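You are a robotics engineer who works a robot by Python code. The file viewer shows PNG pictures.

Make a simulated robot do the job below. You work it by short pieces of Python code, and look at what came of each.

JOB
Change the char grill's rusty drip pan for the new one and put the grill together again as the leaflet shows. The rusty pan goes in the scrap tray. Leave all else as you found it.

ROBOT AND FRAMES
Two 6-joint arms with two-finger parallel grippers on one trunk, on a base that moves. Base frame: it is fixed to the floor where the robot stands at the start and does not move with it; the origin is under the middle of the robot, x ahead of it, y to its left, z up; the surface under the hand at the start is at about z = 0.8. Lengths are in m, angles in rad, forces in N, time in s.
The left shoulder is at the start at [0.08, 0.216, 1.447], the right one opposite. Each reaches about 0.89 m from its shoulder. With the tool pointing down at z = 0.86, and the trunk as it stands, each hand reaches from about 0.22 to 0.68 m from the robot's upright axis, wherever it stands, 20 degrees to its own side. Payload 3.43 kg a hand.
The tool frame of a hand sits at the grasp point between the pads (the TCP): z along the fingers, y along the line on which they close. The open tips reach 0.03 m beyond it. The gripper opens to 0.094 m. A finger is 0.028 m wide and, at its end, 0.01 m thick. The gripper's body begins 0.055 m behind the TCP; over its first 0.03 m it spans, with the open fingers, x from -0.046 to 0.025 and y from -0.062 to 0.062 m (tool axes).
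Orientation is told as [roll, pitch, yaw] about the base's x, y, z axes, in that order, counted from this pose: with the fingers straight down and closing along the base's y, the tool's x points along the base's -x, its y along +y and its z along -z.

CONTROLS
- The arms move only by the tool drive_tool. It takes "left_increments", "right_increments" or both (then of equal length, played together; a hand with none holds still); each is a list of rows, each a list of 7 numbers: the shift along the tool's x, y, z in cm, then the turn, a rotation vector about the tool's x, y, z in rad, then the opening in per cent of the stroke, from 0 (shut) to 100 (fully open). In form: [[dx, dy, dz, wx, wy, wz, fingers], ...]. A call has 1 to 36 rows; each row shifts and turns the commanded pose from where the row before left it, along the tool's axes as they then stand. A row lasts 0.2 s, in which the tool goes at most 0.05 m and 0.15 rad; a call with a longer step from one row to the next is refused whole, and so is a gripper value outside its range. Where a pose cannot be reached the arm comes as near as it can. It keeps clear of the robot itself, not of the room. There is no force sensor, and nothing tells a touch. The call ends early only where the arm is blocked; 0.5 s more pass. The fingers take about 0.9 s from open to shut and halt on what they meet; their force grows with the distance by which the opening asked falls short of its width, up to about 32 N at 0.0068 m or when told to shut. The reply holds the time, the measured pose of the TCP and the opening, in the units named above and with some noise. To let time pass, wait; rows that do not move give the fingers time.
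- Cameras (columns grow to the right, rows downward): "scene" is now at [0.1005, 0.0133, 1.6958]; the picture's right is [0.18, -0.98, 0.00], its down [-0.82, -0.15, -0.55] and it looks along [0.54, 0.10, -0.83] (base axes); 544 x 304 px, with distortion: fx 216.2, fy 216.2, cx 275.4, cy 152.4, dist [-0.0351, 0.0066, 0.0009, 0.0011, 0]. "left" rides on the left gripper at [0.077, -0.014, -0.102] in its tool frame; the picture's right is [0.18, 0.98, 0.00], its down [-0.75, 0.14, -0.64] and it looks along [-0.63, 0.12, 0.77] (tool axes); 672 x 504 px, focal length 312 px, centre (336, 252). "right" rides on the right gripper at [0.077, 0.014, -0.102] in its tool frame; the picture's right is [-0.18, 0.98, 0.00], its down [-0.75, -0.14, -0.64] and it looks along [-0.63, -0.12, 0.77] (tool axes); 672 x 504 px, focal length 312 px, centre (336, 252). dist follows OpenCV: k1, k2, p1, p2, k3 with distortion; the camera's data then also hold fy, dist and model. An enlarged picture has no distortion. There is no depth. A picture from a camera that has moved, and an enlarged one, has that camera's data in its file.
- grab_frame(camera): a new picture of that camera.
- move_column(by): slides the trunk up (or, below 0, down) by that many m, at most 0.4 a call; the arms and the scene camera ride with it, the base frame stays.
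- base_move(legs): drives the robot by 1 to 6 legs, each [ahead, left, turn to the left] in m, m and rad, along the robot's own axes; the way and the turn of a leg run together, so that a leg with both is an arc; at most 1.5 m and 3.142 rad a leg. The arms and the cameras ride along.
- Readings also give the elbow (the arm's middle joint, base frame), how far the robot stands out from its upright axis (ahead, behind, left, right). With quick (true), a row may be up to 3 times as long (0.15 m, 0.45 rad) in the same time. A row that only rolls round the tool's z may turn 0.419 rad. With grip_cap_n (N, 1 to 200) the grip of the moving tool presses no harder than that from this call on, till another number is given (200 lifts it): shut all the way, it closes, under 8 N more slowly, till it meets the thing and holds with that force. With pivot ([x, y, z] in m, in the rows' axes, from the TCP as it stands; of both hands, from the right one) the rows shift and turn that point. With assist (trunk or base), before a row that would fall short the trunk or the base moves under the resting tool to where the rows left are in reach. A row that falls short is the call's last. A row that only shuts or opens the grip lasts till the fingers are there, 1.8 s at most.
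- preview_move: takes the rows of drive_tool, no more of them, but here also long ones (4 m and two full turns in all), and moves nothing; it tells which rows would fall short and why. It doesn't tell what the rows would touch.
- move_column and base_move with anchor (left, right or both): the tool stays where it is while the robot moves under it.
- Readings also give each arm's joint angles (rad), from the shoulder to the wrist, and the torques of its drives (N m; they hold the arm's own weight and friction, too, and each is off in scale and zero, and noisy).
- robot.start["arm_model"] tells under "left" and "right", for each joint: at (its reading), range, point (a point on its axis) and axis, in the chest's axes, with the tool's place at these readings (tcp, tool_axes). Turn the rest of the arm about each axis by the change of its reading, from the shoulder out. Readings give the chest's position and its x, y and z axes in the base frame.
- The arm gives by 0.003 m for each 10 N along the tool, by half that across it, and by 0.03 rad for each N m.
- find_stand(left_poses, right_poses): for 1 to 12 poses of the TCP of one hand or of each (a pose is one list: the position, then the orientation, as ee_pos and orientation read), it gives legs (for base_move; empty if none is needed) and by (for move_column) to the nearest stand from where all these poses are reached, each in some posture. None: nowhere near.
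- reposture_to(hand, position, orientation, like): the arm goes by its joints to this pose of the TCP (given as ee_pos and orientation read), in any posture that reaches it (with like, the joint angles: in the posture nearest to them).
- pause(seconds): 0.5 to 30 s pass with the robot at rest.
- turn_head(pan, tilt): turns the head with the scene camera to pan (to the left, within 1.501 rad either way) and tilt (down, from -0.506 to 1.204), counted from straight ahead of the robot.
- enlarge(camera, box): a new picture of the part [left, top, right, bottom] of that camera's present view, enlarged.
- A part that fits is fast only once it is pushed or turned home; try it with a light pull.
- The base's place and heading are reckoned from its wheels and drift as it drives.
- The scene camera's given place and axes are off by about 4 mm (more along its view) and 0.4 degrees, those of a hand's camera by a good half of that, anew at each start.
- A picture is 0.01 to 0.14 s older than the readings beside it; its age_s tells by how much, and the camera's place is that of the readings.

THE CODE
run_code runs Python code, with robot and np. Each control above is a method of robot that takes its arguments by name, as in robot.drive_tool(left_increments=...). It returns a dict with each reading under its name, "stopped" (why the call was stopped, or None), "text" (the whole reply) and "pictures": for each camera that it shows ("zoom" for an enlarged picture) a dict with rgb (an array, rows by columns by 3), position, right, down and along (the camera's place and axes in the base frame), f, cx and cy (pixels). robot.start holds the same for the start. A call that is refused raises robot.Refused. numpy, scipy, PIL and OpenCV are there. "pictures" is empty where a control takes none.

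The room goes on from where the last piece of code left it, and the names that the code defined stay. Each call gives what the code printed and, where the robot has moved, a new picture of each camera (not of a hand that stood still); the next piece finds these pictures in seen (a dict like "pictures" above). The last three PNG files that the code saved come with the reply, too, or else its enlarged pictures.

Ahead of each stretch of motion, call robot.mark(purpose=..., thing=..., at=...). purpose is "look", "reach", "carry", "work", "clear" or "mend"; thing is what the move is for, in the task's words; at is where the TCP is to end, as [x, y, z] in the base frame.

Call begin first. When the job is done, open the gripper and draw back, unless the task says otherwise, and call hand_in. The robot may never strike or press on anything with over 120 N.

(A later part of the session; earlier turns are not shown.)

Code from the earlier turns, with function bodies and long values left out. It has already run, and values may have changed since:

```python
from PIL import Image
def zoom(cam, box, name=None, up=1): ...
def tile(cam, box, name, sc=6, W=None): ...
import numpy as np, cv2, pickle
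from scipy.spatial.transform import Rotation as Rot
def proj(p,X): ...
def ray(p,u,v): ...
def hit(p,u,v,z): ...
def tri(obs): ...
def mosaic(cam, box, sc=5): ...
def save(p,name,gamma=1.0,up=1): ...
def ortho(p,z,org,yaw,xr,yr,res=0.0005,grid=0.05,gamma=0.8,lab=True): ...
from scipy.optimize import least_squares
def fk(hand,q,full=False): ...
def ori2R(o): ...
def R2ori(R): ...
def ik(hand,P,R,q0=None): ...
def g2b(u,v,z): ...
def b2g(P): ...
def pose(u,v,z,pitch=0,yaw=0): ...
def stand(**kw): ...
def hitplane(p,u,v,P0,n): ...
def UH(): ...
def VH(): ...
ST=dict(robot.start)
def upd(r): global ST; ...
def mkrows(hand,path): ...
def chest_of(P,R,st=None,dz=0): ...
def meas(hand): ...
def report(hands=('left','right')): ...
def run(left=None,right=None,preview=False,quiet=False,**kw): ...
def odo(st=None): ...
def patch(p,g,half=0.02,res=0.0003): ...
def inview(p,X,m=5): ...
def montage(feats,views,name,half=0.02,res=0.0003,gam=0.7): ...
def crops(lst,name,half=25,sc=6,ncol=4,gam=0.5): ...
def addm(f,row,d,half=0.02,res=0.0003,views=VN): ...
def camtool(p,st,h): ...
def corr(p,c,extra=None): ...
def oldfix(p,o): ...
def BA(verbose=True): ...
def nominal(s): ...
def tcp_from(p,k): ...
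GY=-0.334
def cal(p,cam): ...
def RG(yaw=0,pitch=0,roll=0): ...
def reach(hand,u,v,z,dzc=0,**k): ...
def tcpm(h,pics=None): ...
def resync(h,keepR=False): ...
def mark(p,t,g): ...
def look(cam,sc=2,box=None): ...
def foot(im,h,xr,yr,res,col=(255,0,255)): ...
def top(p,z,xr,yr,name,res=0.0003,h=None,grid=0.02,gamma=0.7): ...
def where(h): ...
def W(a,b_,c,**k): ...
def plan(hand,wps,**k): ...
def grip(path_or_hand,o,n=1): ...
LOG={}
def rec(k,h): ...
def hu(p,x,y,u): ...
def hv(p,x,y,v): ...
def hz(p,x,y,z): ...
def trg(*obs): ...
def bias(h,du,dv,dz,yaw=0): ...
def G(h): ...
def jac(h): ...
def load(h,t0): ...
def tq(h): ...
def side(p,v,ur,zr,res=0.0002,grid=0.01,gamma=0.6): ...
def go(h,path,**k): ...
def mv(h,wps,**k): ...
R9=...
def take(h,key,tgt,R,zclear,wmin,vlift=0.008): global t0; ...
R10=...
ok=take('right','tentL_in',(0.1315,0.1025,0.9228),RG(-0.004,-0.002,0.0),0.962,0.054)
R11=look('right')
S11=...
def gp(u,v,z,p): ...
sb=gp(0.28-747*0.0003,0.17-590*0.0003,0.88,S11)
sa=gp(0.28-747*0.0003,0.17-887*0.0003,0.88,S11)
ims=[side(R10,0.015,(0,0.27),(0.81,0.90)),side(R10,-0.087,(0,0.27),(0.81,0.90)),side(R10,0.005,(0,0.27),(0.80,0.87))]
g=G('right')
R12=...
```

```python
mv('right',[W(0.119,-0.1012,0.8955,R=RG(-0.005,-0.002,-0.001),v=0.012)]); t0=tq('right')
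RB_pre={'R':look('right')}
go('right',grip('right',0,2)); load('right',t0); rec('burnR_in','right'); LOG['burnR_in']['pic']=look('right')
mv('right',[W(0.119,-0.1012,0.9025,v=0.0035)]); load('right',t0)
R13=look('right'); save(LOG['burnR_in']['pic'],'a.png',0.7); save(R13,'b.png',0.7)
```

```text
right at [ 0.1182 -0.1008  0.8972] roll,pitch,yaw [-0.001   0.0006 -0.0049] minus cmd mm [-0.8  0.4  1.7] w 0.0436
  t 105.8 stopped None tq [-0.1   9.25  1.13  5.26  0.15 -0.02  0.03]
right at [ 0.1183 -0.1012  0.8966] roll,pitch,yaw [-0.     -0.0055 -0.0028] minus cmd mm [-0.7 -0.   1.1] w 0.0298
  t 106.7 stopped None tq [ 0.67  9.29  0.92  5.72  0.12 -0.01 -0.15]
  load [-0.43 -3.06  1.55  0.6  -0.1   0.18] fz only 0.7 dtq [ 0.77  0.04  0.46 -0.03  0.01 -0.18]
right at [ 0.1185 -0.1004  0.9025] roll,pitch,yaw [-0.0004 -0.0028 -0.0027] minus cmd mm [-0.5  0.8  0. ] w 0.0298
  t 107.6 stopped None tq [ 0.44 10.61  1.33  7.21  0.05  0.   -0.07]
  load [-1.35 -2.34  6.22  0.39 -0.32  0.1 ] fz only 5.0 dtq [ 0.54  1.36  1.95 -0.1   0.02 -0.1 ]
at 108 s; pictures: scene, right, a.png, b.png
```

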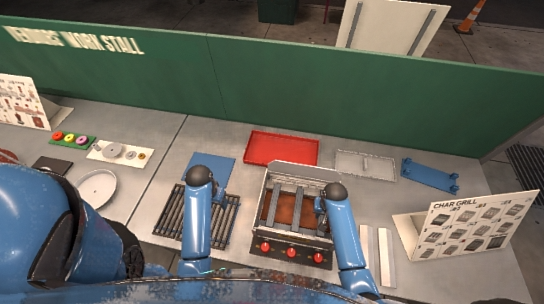

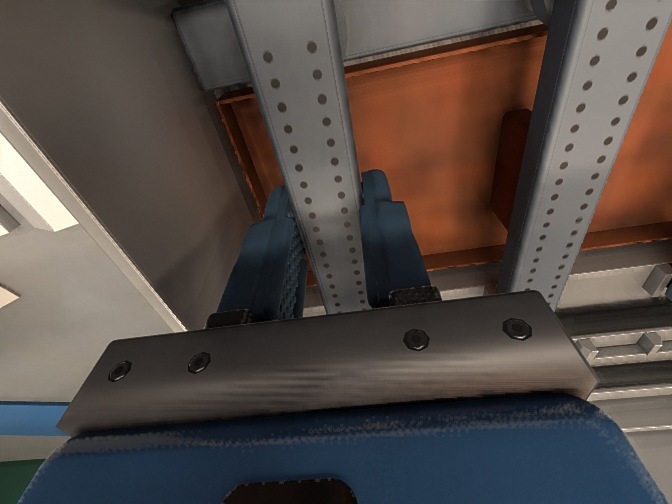

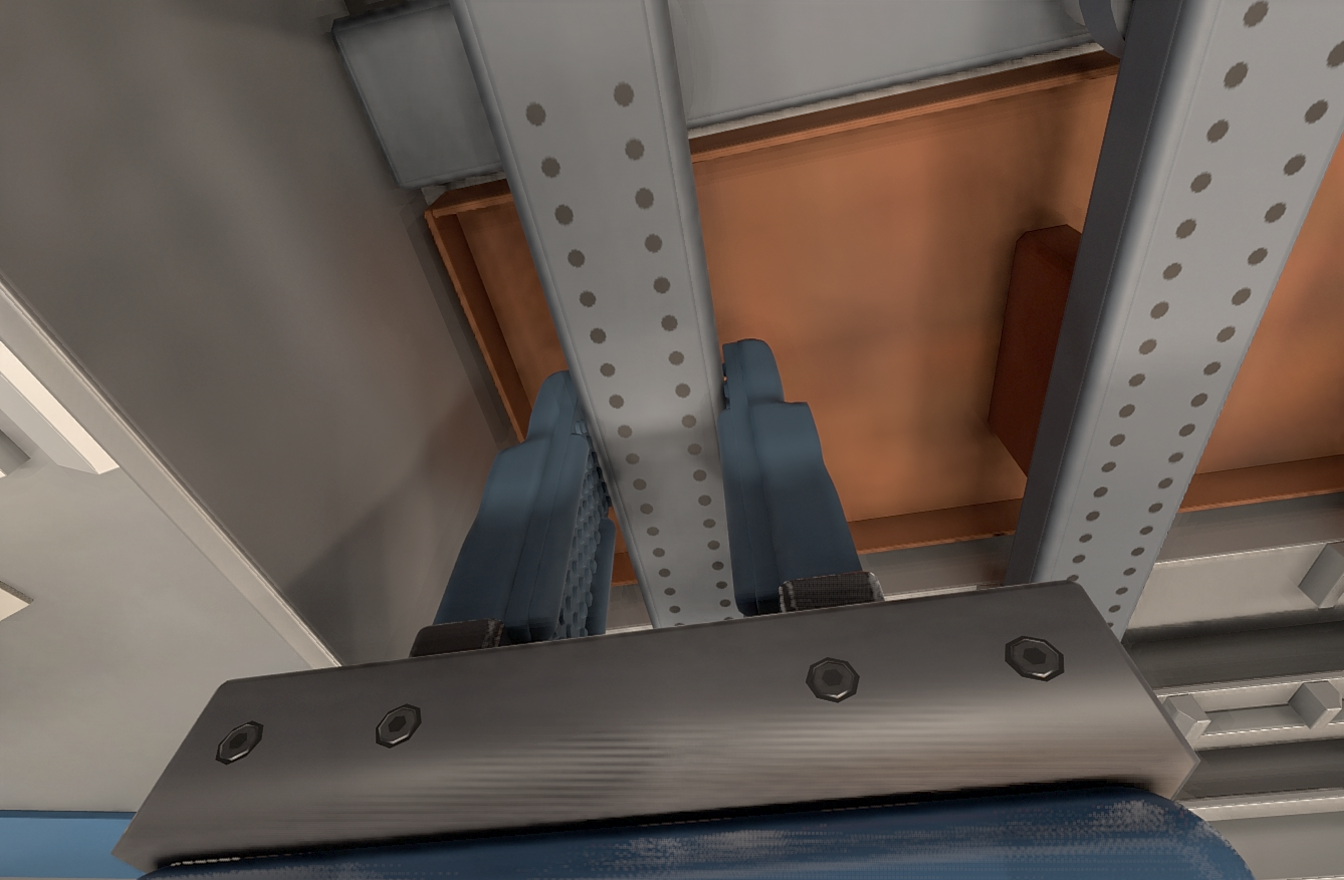

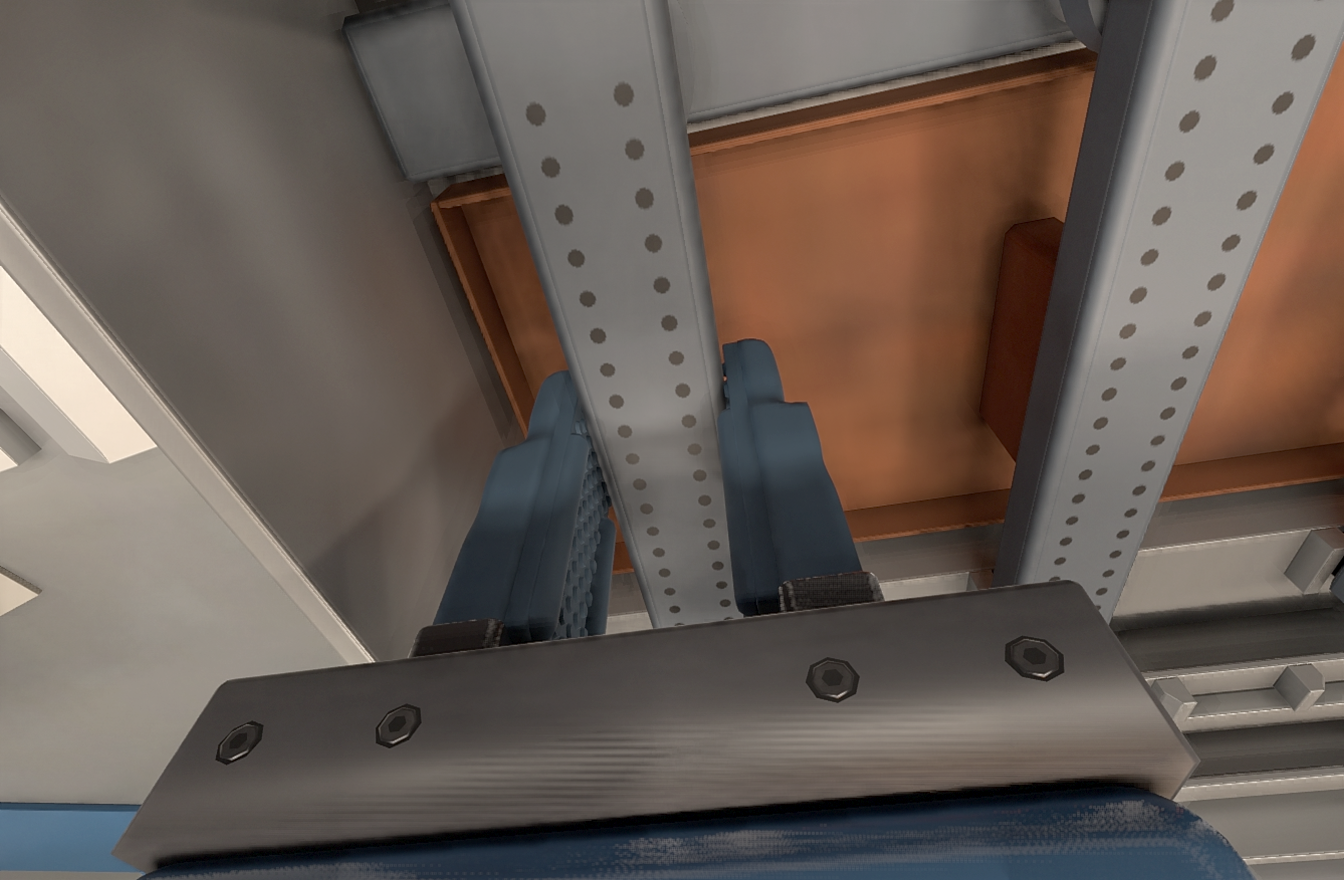

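```python
mark('carry','right burner',(0.245,-0.34,0.837))
mv('right',[W(0.119,-0.1012,0.911,v=0.006,b=0),W(0.1212,-0.1012,0.922,v=0.01,b=0),W(0.1212,-0.1012,0.995,v=0.02)],acc=0.008); load('right',t0)
R14=look('right'); save(R14,'a.png',0.7)
S12=look('scene'); save(look('scene',box=[280,160,370,250]),'b.png',0.7,2)
L20=look('left'); save(L20,'c.png',0.7)
```

```text
right at [ 0.119  -0.1005  0.9945] roll,pitch,yaw [-0.0008 -0.0023 -0.0042] minus cmd mm [-2.2  0.7 -0.5] w 0.0298
  t 110.2 stopped None tq [ 0.43 11.87  0.81  6.25 -0.02  0.09  0.01]
  load [ 4.54 -0.45  3.67 -0.06  0.78  0.02] fz only 5.6 dtq [ 0.53  2.62  0.99 -0.17  0.11 -0.02]
at 110 s; pictures: scene, right, a.png, b.png, c.png
```

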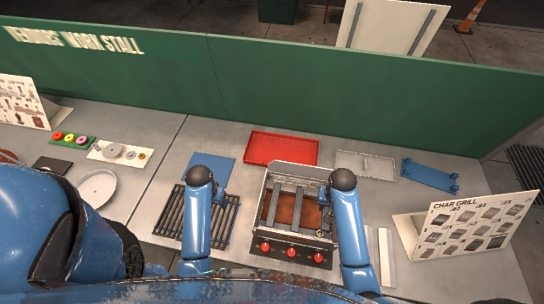

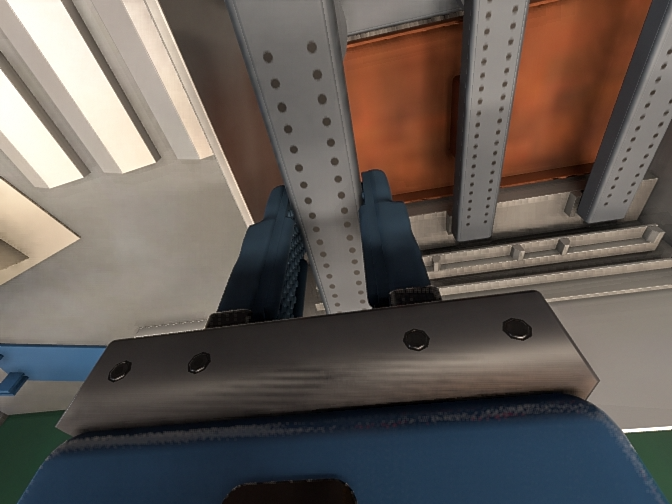

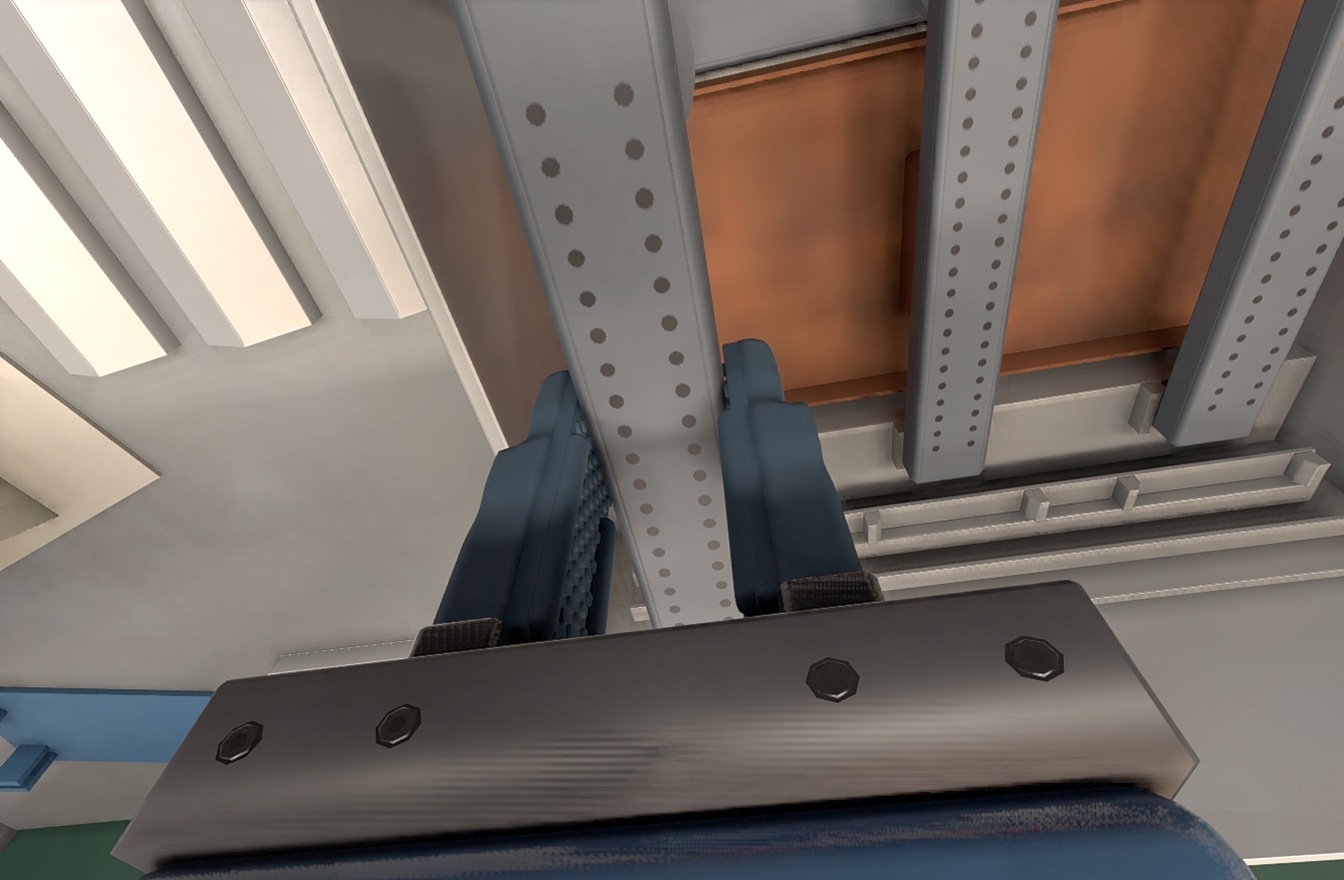

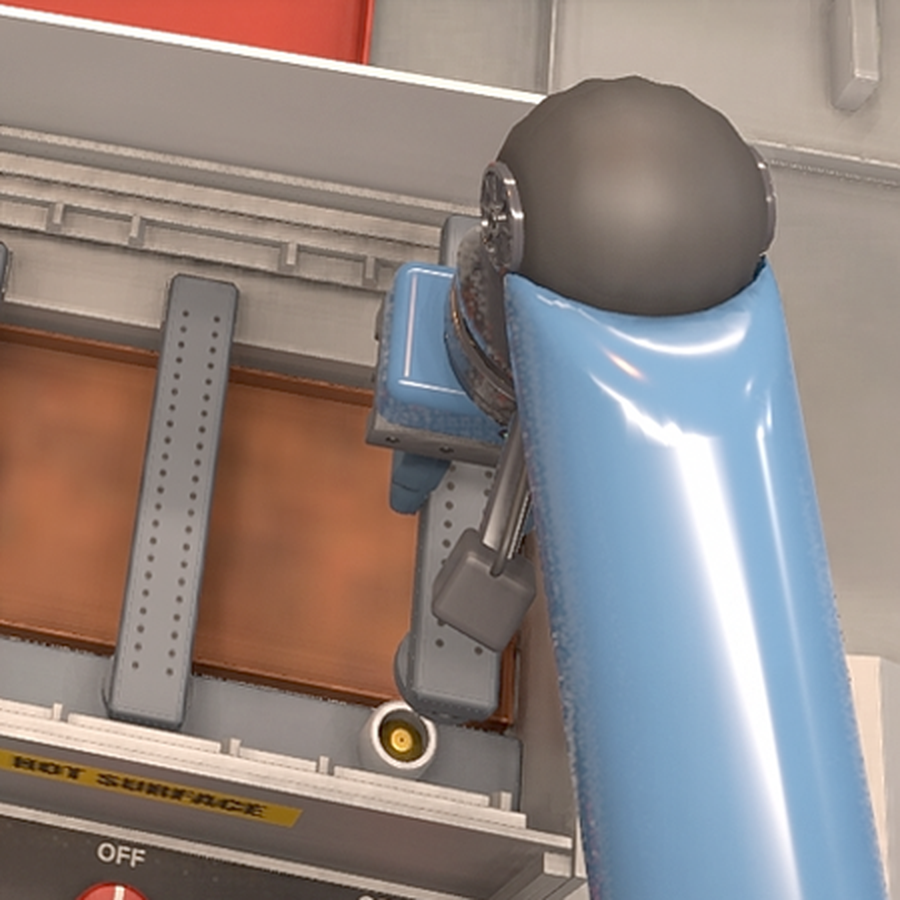

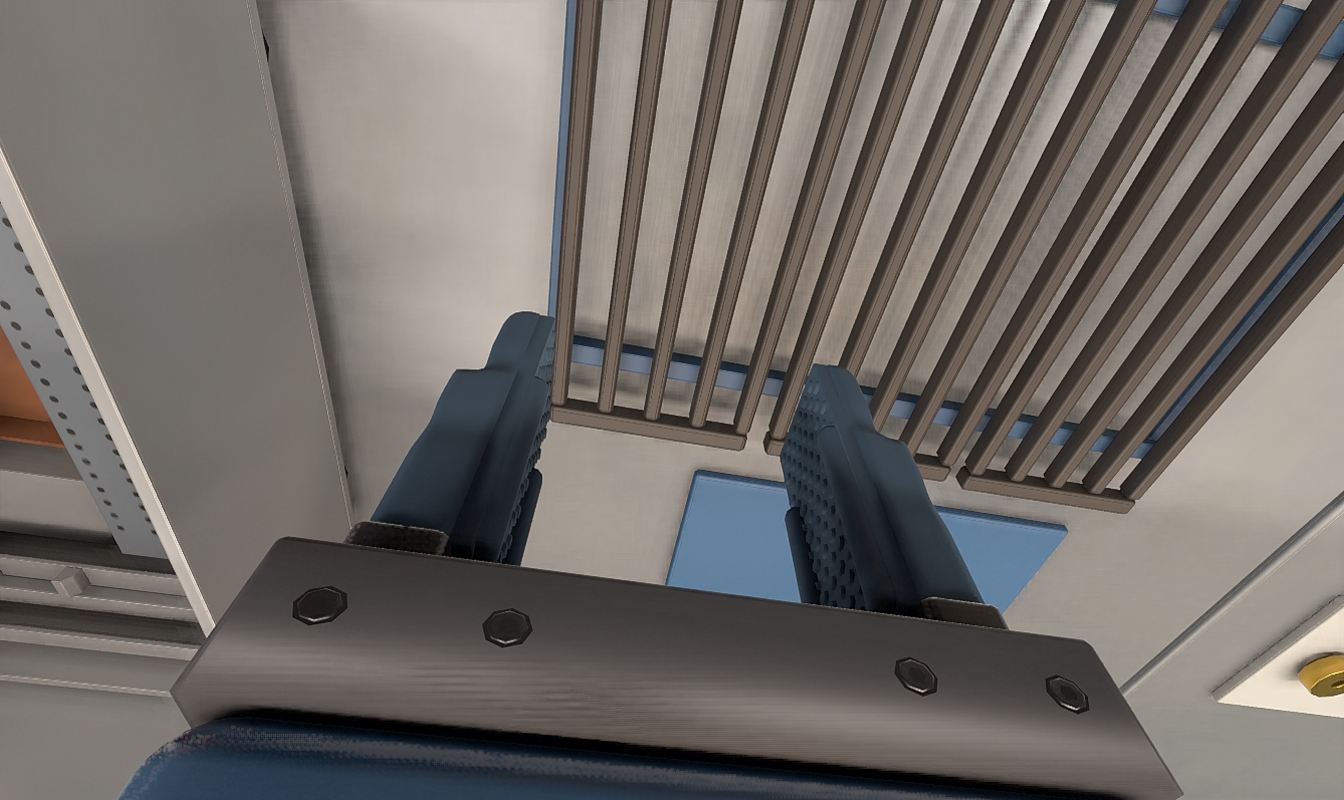

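```python
TB=0.067
p=plan('right',[W(0.125,-0.235,0.995,b=0.05),W(0.245,-0.34,0.90,R=RG(-0.002,TB),b=0.04),W(0.245,-0.34,0.85,v=0.025,b=0),W(0.245,-0.34,0.8375,v=0.006)],acc=0.012,vend=0.003)
print(np.array([b2g(x[0]) for x in p]))
go('right',p,preview=True); go('right',p)
R15=look('right'); save(R15,'a.png',0.7)
S13=look('scene'); top(S13,0.867,(-0.02,0.28),(-0.17,0.17),'c.png',res=0.0003)
```

```text
[[ 0.1216 -0.1161  0.995 ]
 [ 0.1224 -0.1419  0.995 ]
 [ 0.1234 -0.1785  0.995 ]
 [ 0.1287 -0.2183  0.9917]
 [ 0.1451 -0.2504  0.9791]
 [ 0.1714 -0.2756  0.9583]
 [ 0.199  -0.2998  0.9364]
 [ 0.2249 -0.3224  0.9159]
 [ 0.2405 -0.3361  0.8979]
 [ 0.245  -0.34    0.8775]
 [ 0.245  -0.34    0.8577]
 [ 0.245  -0.34    0.8485]
 [ 0.245  -0.34    0.8428]
 [ 0.245  -0.34    0.8375]]
14 rows: every row is in reach
right at [ 0.2438 -0.3403  0.8397] roll,pitch,yaw [0.0011 0.0509 0.0037] minus cmd mm [-1.2 -0.3  2.2] w 0.0297
  t 113.5 stopped None tq [ 0.67 17.58  0.85  4.39 -0.31 -0.31 -0.05]
at 113 s; pictures: scene, right, a.png, c.png
```

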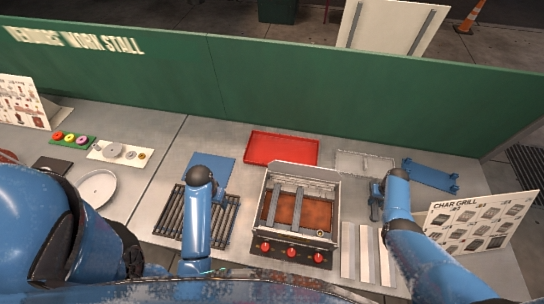

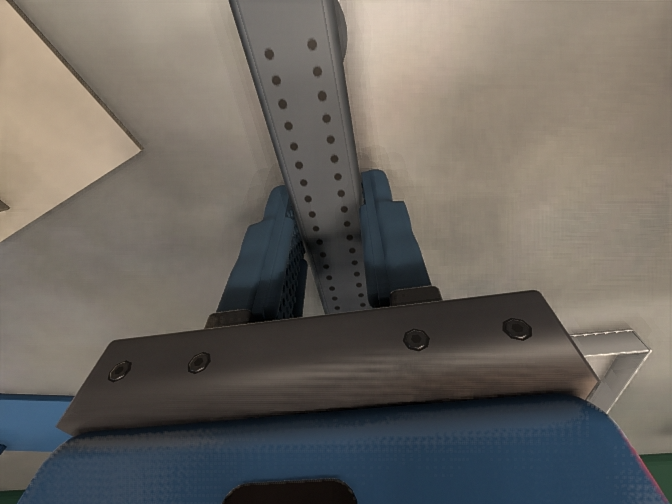

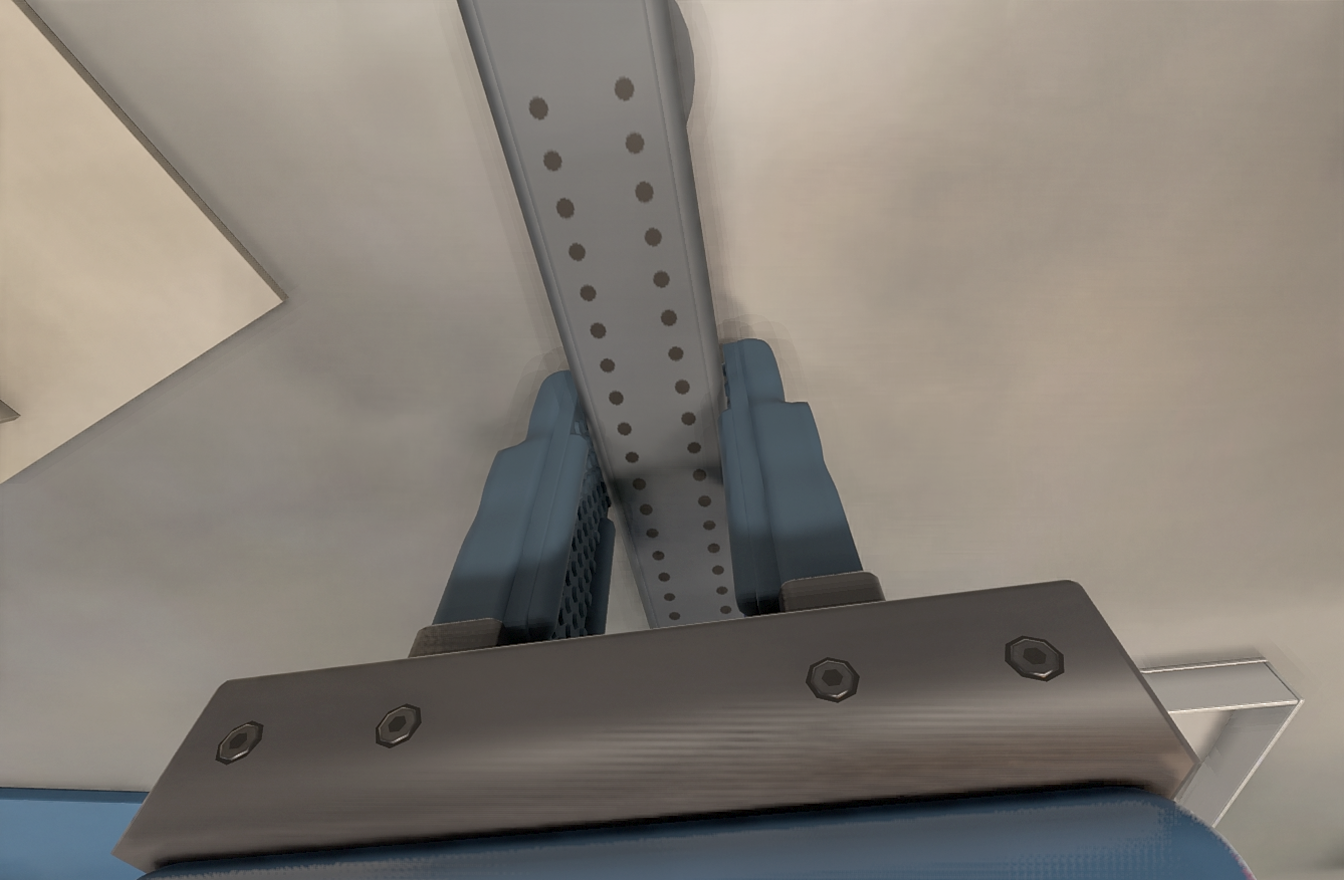

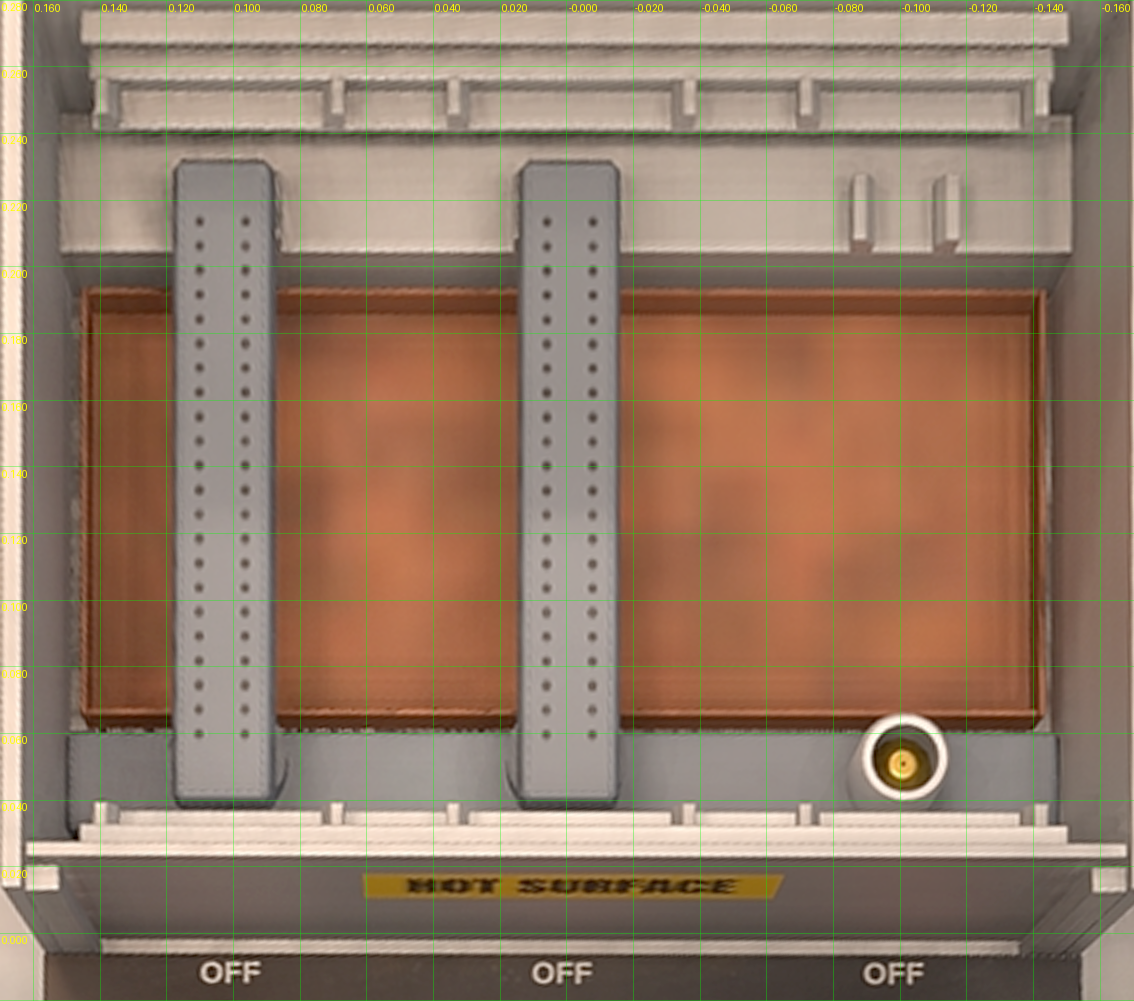

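```python
from scipy import ndimage as ndi
HP=0.00723; HV=0.0068
def holes_model(n=22): return np.array([[i*HP,s*HV,0] for i in range(n) for s in(-1,1)])
def bpose(p,g0,pitch=0,yaw=0,verbose=True,n=22):
    """pose of a burner (origin: middle of its first pair of holes, top face) from picture p; g0: first guess in grill frame"""
    gray=cv2.GaussianBlur(p['rgb'].astype(np.float32).mean(2),(0,0),1.0); M=holes_model(n)
    def world(x): return g2b(*x[:3])+M@(Rot.from_euler('xyz',[x[3],x[4],GY+x[5]]).as_matrix()).T
    bh=cv2.morphologyEx(gray,cv2.MORPH_CLOSE,cv2.getStructuringElement(cv2.MORPH_ELLIPSE,(33,33))); dark=(bh-gray)/(bh+5)
    lab,nl=ndi.label(dark>0.16); pts=[]
    for i,s in enumerate(ndi.find_objects(lab)):
        m=lab[s]==i+1; a=m.sum(); h,w=m.shape
        if 20<a<700 and 0.45<h/w<2.0 and a/(h*w)>0.62:
            ys,xs=np.nonzero(m); ww=dark[s][m]; pts.append([(xs@ww)/ww.sum()+s[1].start,(ys@ww)/ww.sum()+s[0].start])
    pts=np.array(pts); x=np.array([*g0,0,pitch,yaw],float)
    best=None
    for du in np.arange(-0.003,0.0031,0.001):
      for dv in np.arange(-0.004,0.0041,0.001):
        for dz in (-0.004,-0.002,0,0.002,0.004):
            y=x+[du,dv,dz,0,0,0]; d=np.linalg.norm(proj(p,world(y))[:,None]-pts[None],axis=2).min(1); c=np.minimum(d,8).sum()
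            if best is None or c<best[0]: best=(c,y)
    x=best[1]
    for thr in(9,6,3,2):
        D=np.linalg.norm(proj(p,world(x))[:,None]-pts[None],axis=2); j=D.argmin(1); ok=D.min(1)<thr
        s=least_squares(lambda y:np.r_[(proj(p,world(y))[ok]-pts[j[ok]]).ravel(),y[3]/0.01],x,x_scale=[1e-3]*3+[1e-2]*3); x=s.x
    if verbose: print('  burner',np.round(x,4),'n',ok.sum(),'first pair',ok[:2],'rms',round(np.sqrt((s.fun**2).mean()),2))
    return x
x_in=bpose(LOG['burnR_in']['pic'],(0.0538,-0.1015,0.8853)); bpose(LOG['burnR_in']['pic'],(0.0538,0,0.8853))
bpose(RB_pre['R'],(0.0538,-0.1015,0.8853)); bpose(R12,(0.0538,-0.1015,0.8853)); bpose(R12,(0.0538,0,0.8853))
bpose(R14,(0.0545,-0.1008,0.983))
x=bpose(R15,(0.179,-0.3405,0.830),pitch=0.03)
```

```text
burner [ 0.0545 -0.1011  0.8841 -0.0002 -0.0003 -0.0051] n 34 first pair [ True  True] rms 0.16
  burner [ 0.0545  0.0007  0.8844  0.0028 -0.0003 -0.0024] n 33 first pair [False False] rms 0.14
  burner [ 0.0537 -0.1011  0.8851  0.0001 -0.0018 -0.0042] n 34 first pair [ True  True] rms 0.15
  burner [ 0.0541 -0.1014  0.885   0.0003 -0.0007 -0.0047] n 44 first pair [ True  True] rms 0.12
  burner [ 0.0547  0.0016  0.8852  0.0042 -0.0015 -0.0046] n 41 first pair [False False] rms 0.24
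  burner [ 0.0544 -0.0995  0.9831 -0.0006  0.0044 -0.007 ] n 34 first pair [ True  True] rms 0.14
  burner [ 0.1781 -0.3405  0.828   0.0011  0.0036  0.0021] n 31 first pair [ True  True] rms 0.16
at 113 s; pictures: none, as the robot has not moved
```

```python
mark('clear','right burner',(0.245,-0.34,0.88))
g=G('right'); go('right',grip('right',46,2)); rec('burnR_out','right'); R16=look('right'); LOG['burnR_out']['x']=bpose(R16,(0.178,-0.3405,0.828))
if ST['right_width']>0.04:
    mark('reach','middle burner',(0.118,0,0.896))
    p=plan('right',[W(g[0],g[1],0.885,v=0.03,b=0.02),W(0.135,-0.24,0.995,R=RG(-0.002,0,-0.001),b=0.05),W(0.1195,0.0,0.995,b=0.035),W(0.1195,0.0,0.928,v=0.028)])
    go('right',p)
    R17=look('right'); top(R17,0.8853,(0.0,0.24),(-0.08,0.08),'b.png',res=0.00025,h='right'); save(R17,'a.png',0.7); bpose(R17,(0.0538,0,0.8853))
    S14=look('scene'); top(S14,0.828,(-0.12,0.55),(-0.5,-0.1),'c.png',res=0.0006,grid=0.05)
```

```text
right at [ 0.244  -0.3399  0.8389] roll,pitch,yaw [-0.0034  0.0678  0.0049] minus cmd mm [-1.   0.1  1.4] w 0.0437
  t 114.5 stopped None tq [ 0.41 18.98  1.11  4.88  0.03 -0.16 -0.07]
  burner [ 0.1795 -0.3402  0.8278 -0.0006  0.0025  0.0018] n 31 first pair [ True  True] rms 0.17
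right at [0.1199 0.0012 0.9278] roll,pitch,yaw [ 0.0013 -0.0005  0.0006] minus cmd mm [ 0.4  1.2 -0.2] w 0.0437
  t 117.9 stopped None tq [ 0.73 10.98  1.4   5.83  0.08 -0.03 -0.13]
  burner [ 0.0543  0.0006  0.8856  0.0007 -0.0008 -0.0024] n 44 first pair [ True  True] rms 0.12
at 118 s; pictures: scene, right, b.png, a.png, c.png
```

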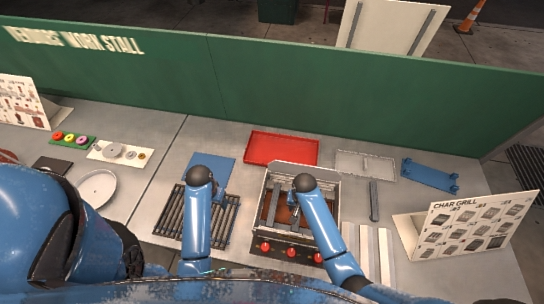

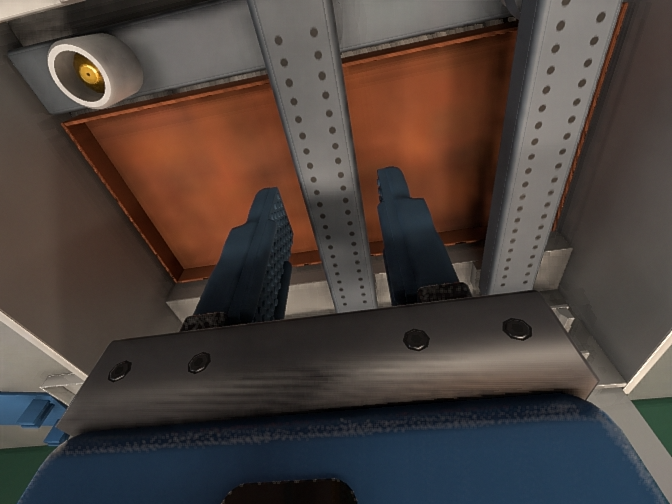

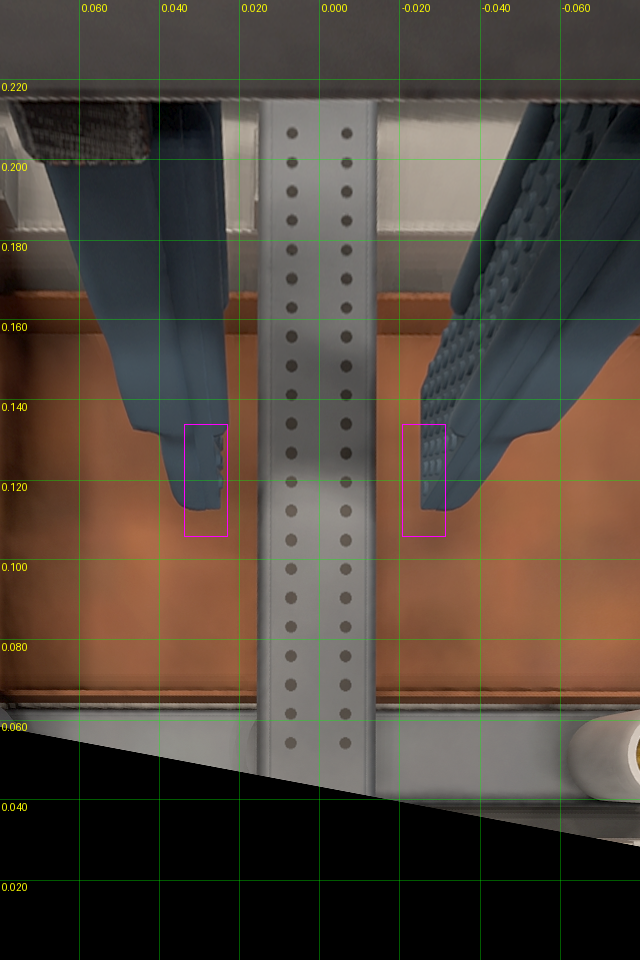

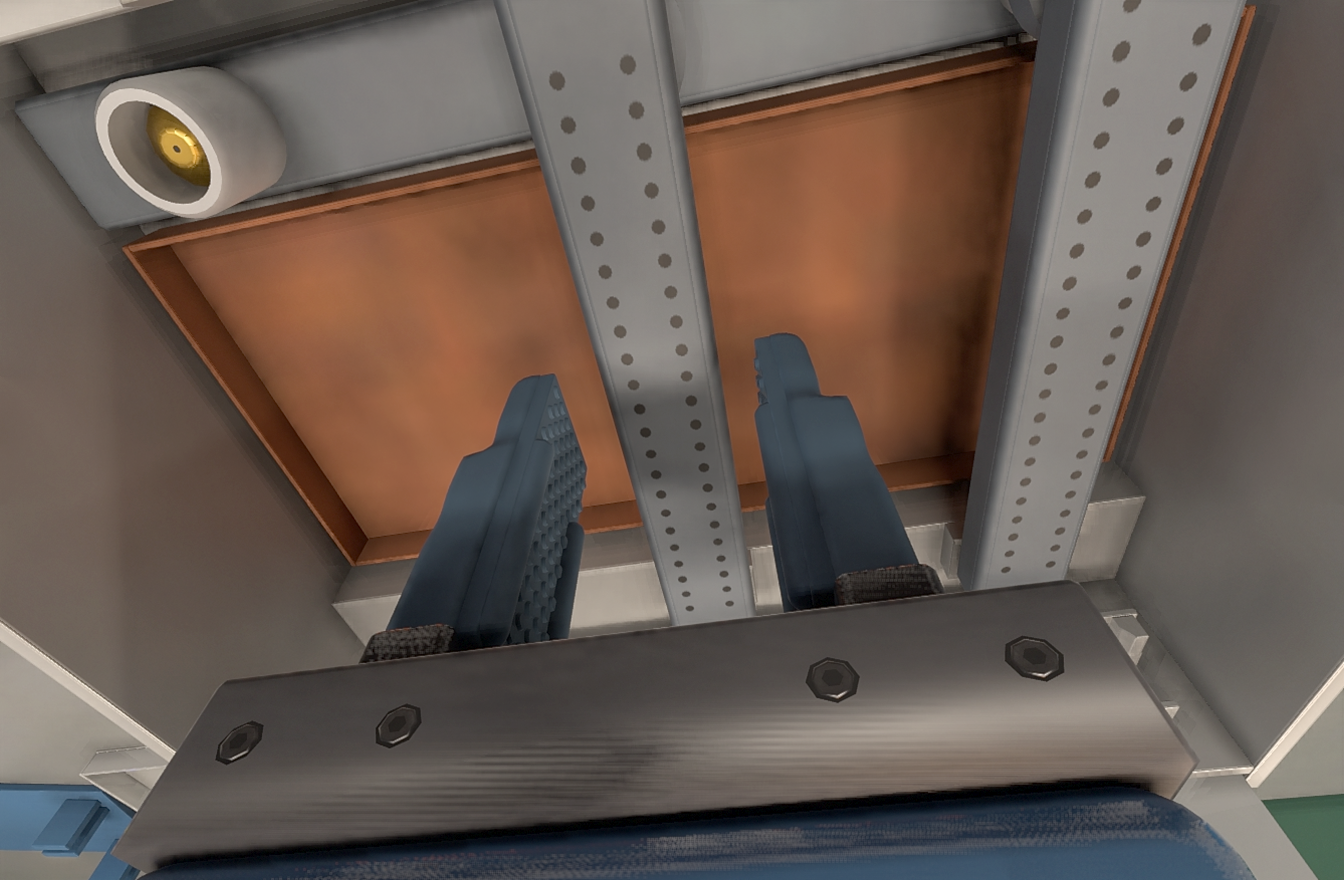

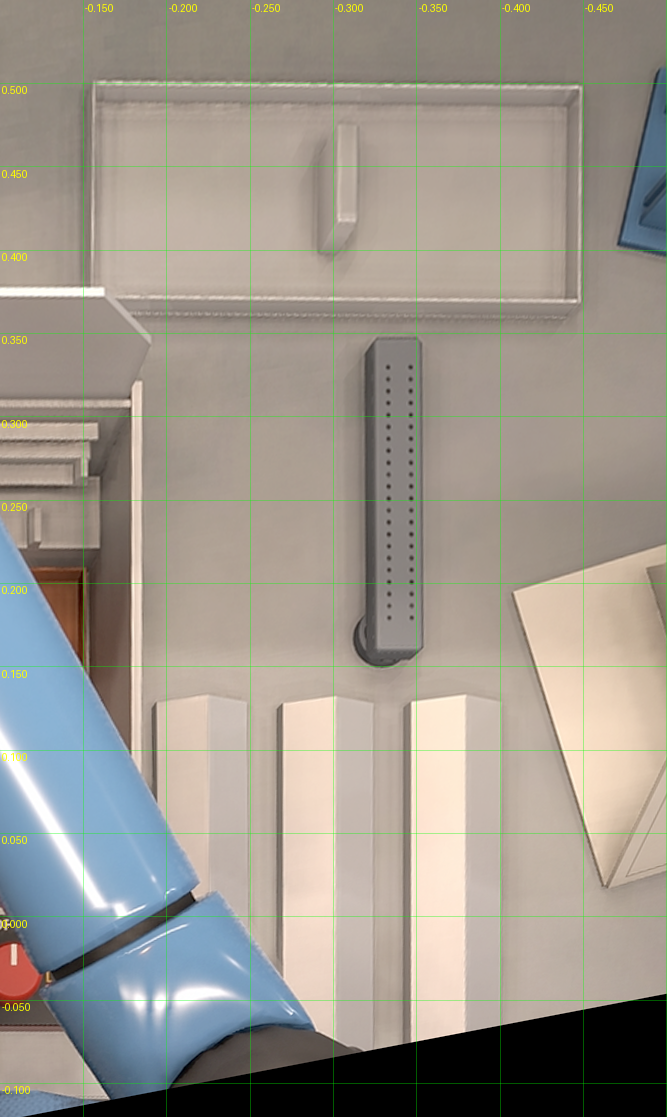

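```python
def take_burner(key,u,v,R):
    global t0
    mv('right',[W(u,v,0.8958,R=R,v=0.012)]); t0=tq('right')
    go('right',grip('right',0,2)); rec(key,'right'); pic=look('right'); LOG[key]['pic']=pic; LOG[key]['x']=bpose(pic,(0.0542,v,0.885))
    if not 0.028<ST['right_width']<0.032: return False
    mv('right',[W(u,v,0.903,v=0.0035,b=0),W(u,v,0.912,v=0.006,b=0),W(u+0.0022,v,0.923,v=0.01,b=0),W(u+0.0022,v,0.995,v=0.02)],acc=0.008); load('right',t0)
    x=bpose(look('right'),(0.055,v,0.984))
    return ST['right_width']>0.028 and abs(x[4])<0.015
ok=take_burner('burnM_in',0.119,0.0,RG(-0.003,0,-0.001))
if ok:
    mark('carry','middle burner',(0.245,-0.28,0.839))
    mv('right',[W(0.125,-0.225,0.995,b=0.04),W(0.245,-0.28,0.90,R=RG(-0.002,0),b=0.04),W(0.245,-0.28,0.852,v=0.025,b=0),W(0.245,-0.28,0.8385,v=0.006)],acc=0.012,vend=0.003)
    R18=look('right'); save(R18,'a.png',0.7); bpose(R18,(0.18,-0.28,0.828))
    S15=look('scene'); top(S15,0.867,(-0.02,0.28),(-0.17,0.17),'c.png',res=0.0003)
```

```text
right at [0.1182 0.0003 0.8964] roll,pitch,yaw [ 0.001  -0.0013  0.0004] minus cmd mm [-0.8  0.3  0.6] w 0.0437
  t 118.8 stopped None tq [ 0.62 11.29  1.26  6.04  0.15 -0.12 -0.08]
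right at [0.1182 0.     0.8962] roll,pitch,yaw [ 0.001  -0.0014  0.0003] minus cmd mm [-0.8  0.   0.4] w 0.0297
  t 120.4 stopped None tq [ 0.05 13.42  1.22  5.55  0.1  -0.06 -0.17]
  burner [ 0.0533 -0.0002  0.8865 -0.0001 -0.0016 -0.0031] n 34 first pair [ True  True] rms 0.15
right at [ 0.1192 -0.0002  0.9965] roll,pitch,yaw [ 0.001   0.0013 -0.0002] minus cmd mm [-2.  -0.2  1.5] w 0.0297
  t 123.4 stopped None tq [ 0.68 14.    1.06  6.45  0.05  0.06 -0.11]
  load [ 5.38  2.84  1.9  -0.59  0.89  0.03] fz only 4.8 dtq [ 0.06  2.71  0.41 -0.1   0.18 -0.03]
  burner [ 0.0554  0.0005  0.9866 -0.0002  0.0013 -0.0039] n 34 first pair [ True  True] rms 0.14
right at [ 0.2445 -0.2793  0.8386] roll,pitch,yaw [0.0012 0.0011 0.0001] minus cmd mm [-0.5  0.7  0.1] w 0.0297
  t 126.8 stopped None tq [ 0.31 17.79  1.26  6.16  0.03 -0.08 -0.03]
  burner [ 0.1799 -0.2788  0.8288  0.0001  0.0024 -0.0035] n 29 first pair [ True  True] rms 0.15
at 127 s; pictures: scene, right, a.png, c.png
```

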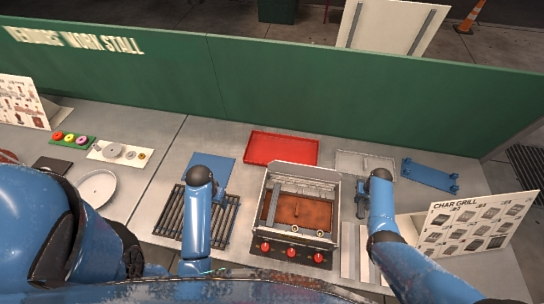

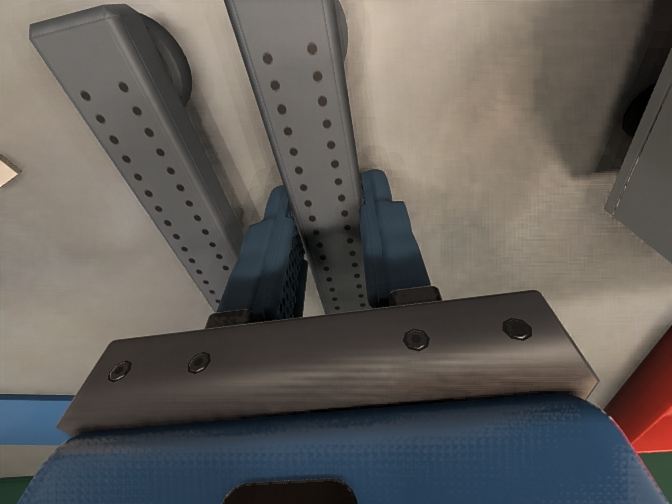

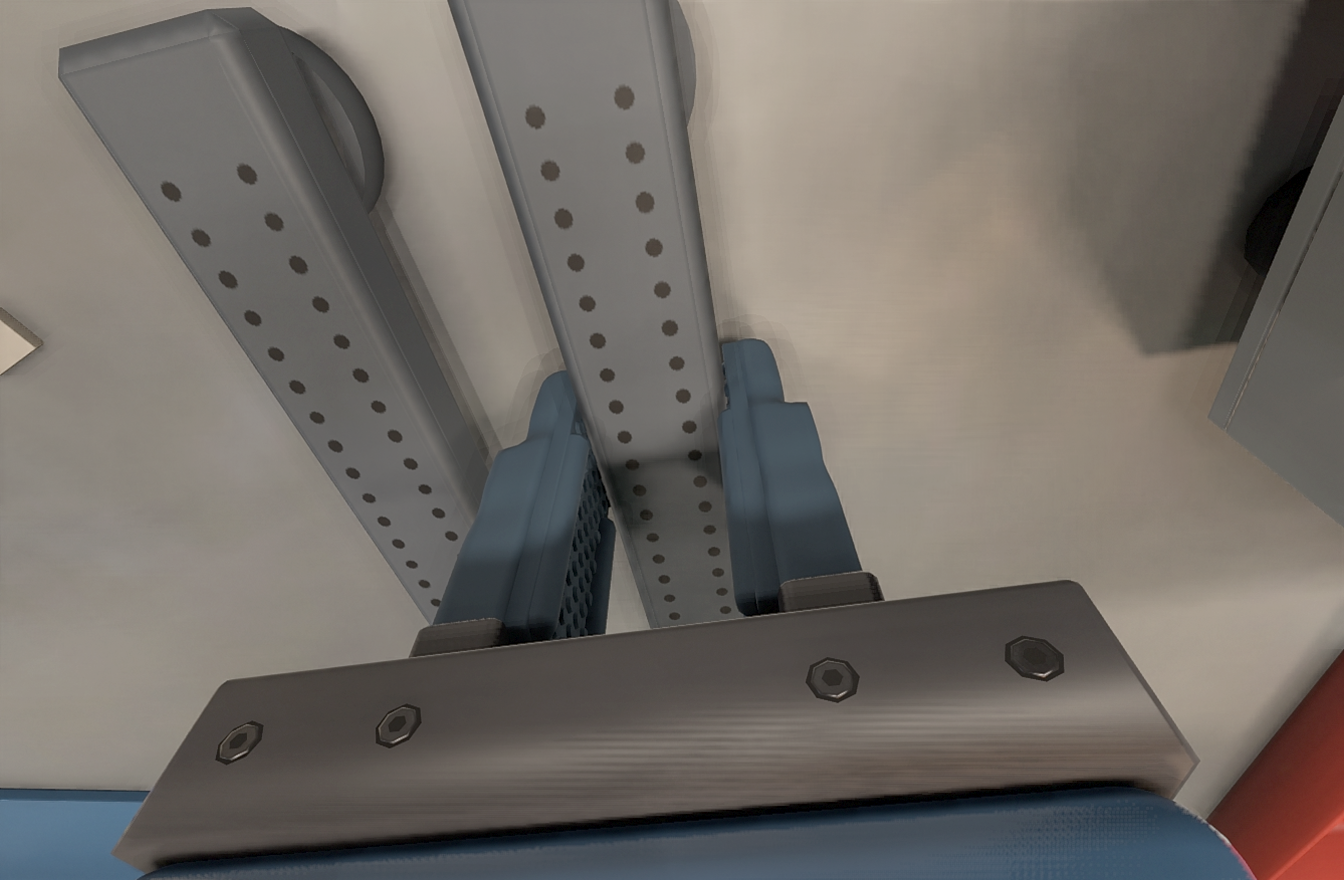

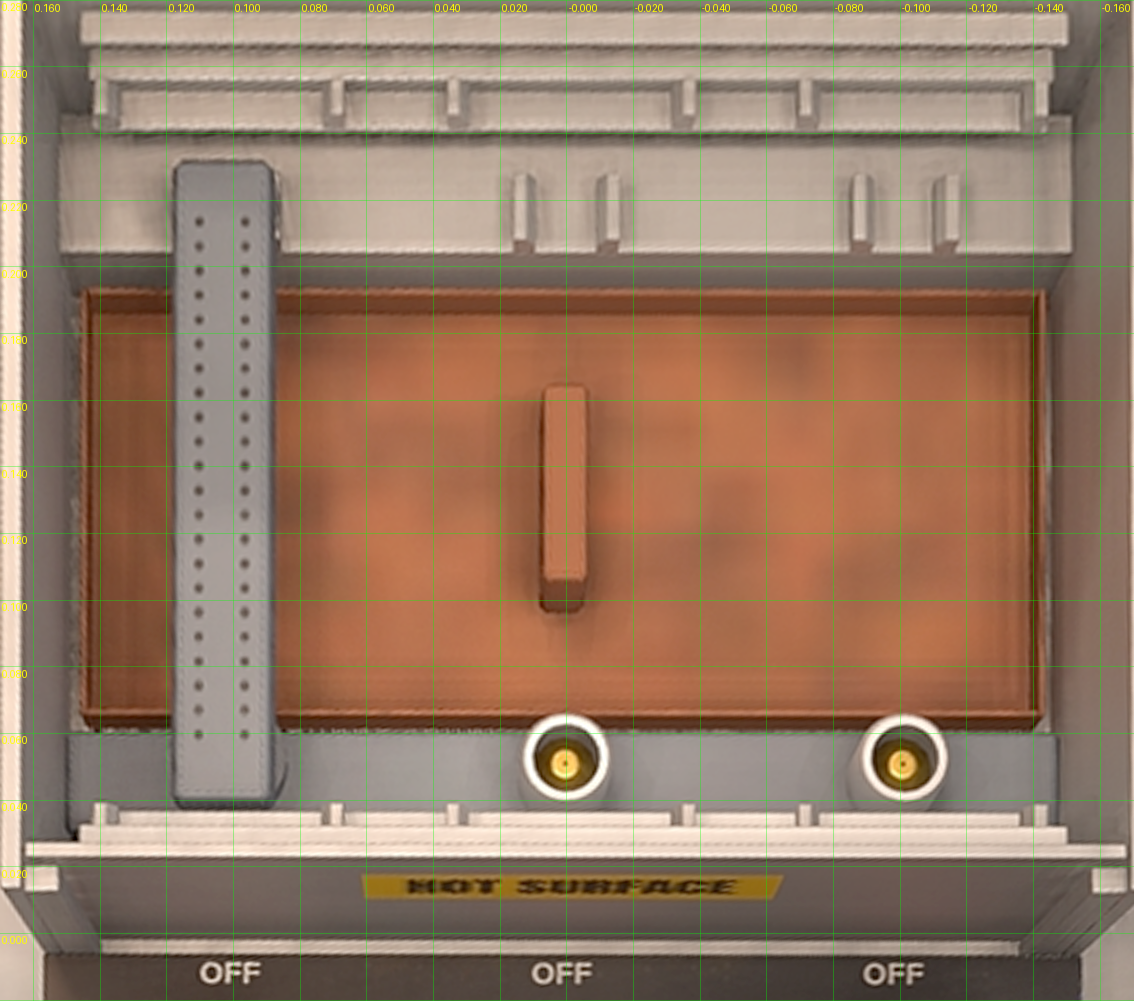

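```python
mark('clear','middle burner',(0.245,-0.28,0.88))
g=G('right'); p=plan('right',[W(g[0],g[1],0.8372)]); go('right',p+grip(p,46,2)); rec('burnM_out','right'); LOG['burnM_out']['x']=bpose(look('right'),(0.18,-0.279,0.828))
if ST['right_width']>0.04:
    mark('reach','left burner',(0.118,0.102,0.896))
    p=plan('right',[W(g[0],g[1],0.885,v=0.03,b=0.02),W(0.135,-0.235,0.995,R=RG(-0.003,0,-0.001),b=0.04),W(0.1205,0.102,0.995,b=0.035),W(0.1205,0.102,0.928,v=0.028)])
    go('right',p)
    R19=look('right'); top(R19,0.8853,(0.0,0.24),(0.022,0.182),'b.png',res=0.00025,h='right'); save(R19,'a.png',0.7); bpose(R19,(0.0538,0.102,0.8853))
```

```text
right at [ 0.244  -0.2787  0.8384] roll,pitch,yaw [ 0.001   0.0009 -0.0009] minus cmd mm [-1.   1.3  1.2] w 0.0438
  t 127.8 stopped None tq [ 0.51 16.13  1.33  5.33  0.04 -0.11 -0.1 ]
  burner [ 0.1802 -0.2785  0.8278 -0.0003  0.0014 -0.0053] n 31 first pair [ True  True] rms 0.15
right at [0.1177 0.1033 0.9275] roll,pitch,yaw [0.0012 0.0009 0.0001] minus cmd mm [-2.8  1.3 -0.5] w 0.0438
  t 131.8 stopped None tq [ 0.58 14.74  0.93  5.88  0.07 -0.14 -0.11]
  burner [ 0.0531  0.1028  0.8839  0.0003 -0.0014 -0.0035] n 44 first pair [ True  True] rms 0.12
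at 132 s; pictures: scene, right, b.png, a.png
```

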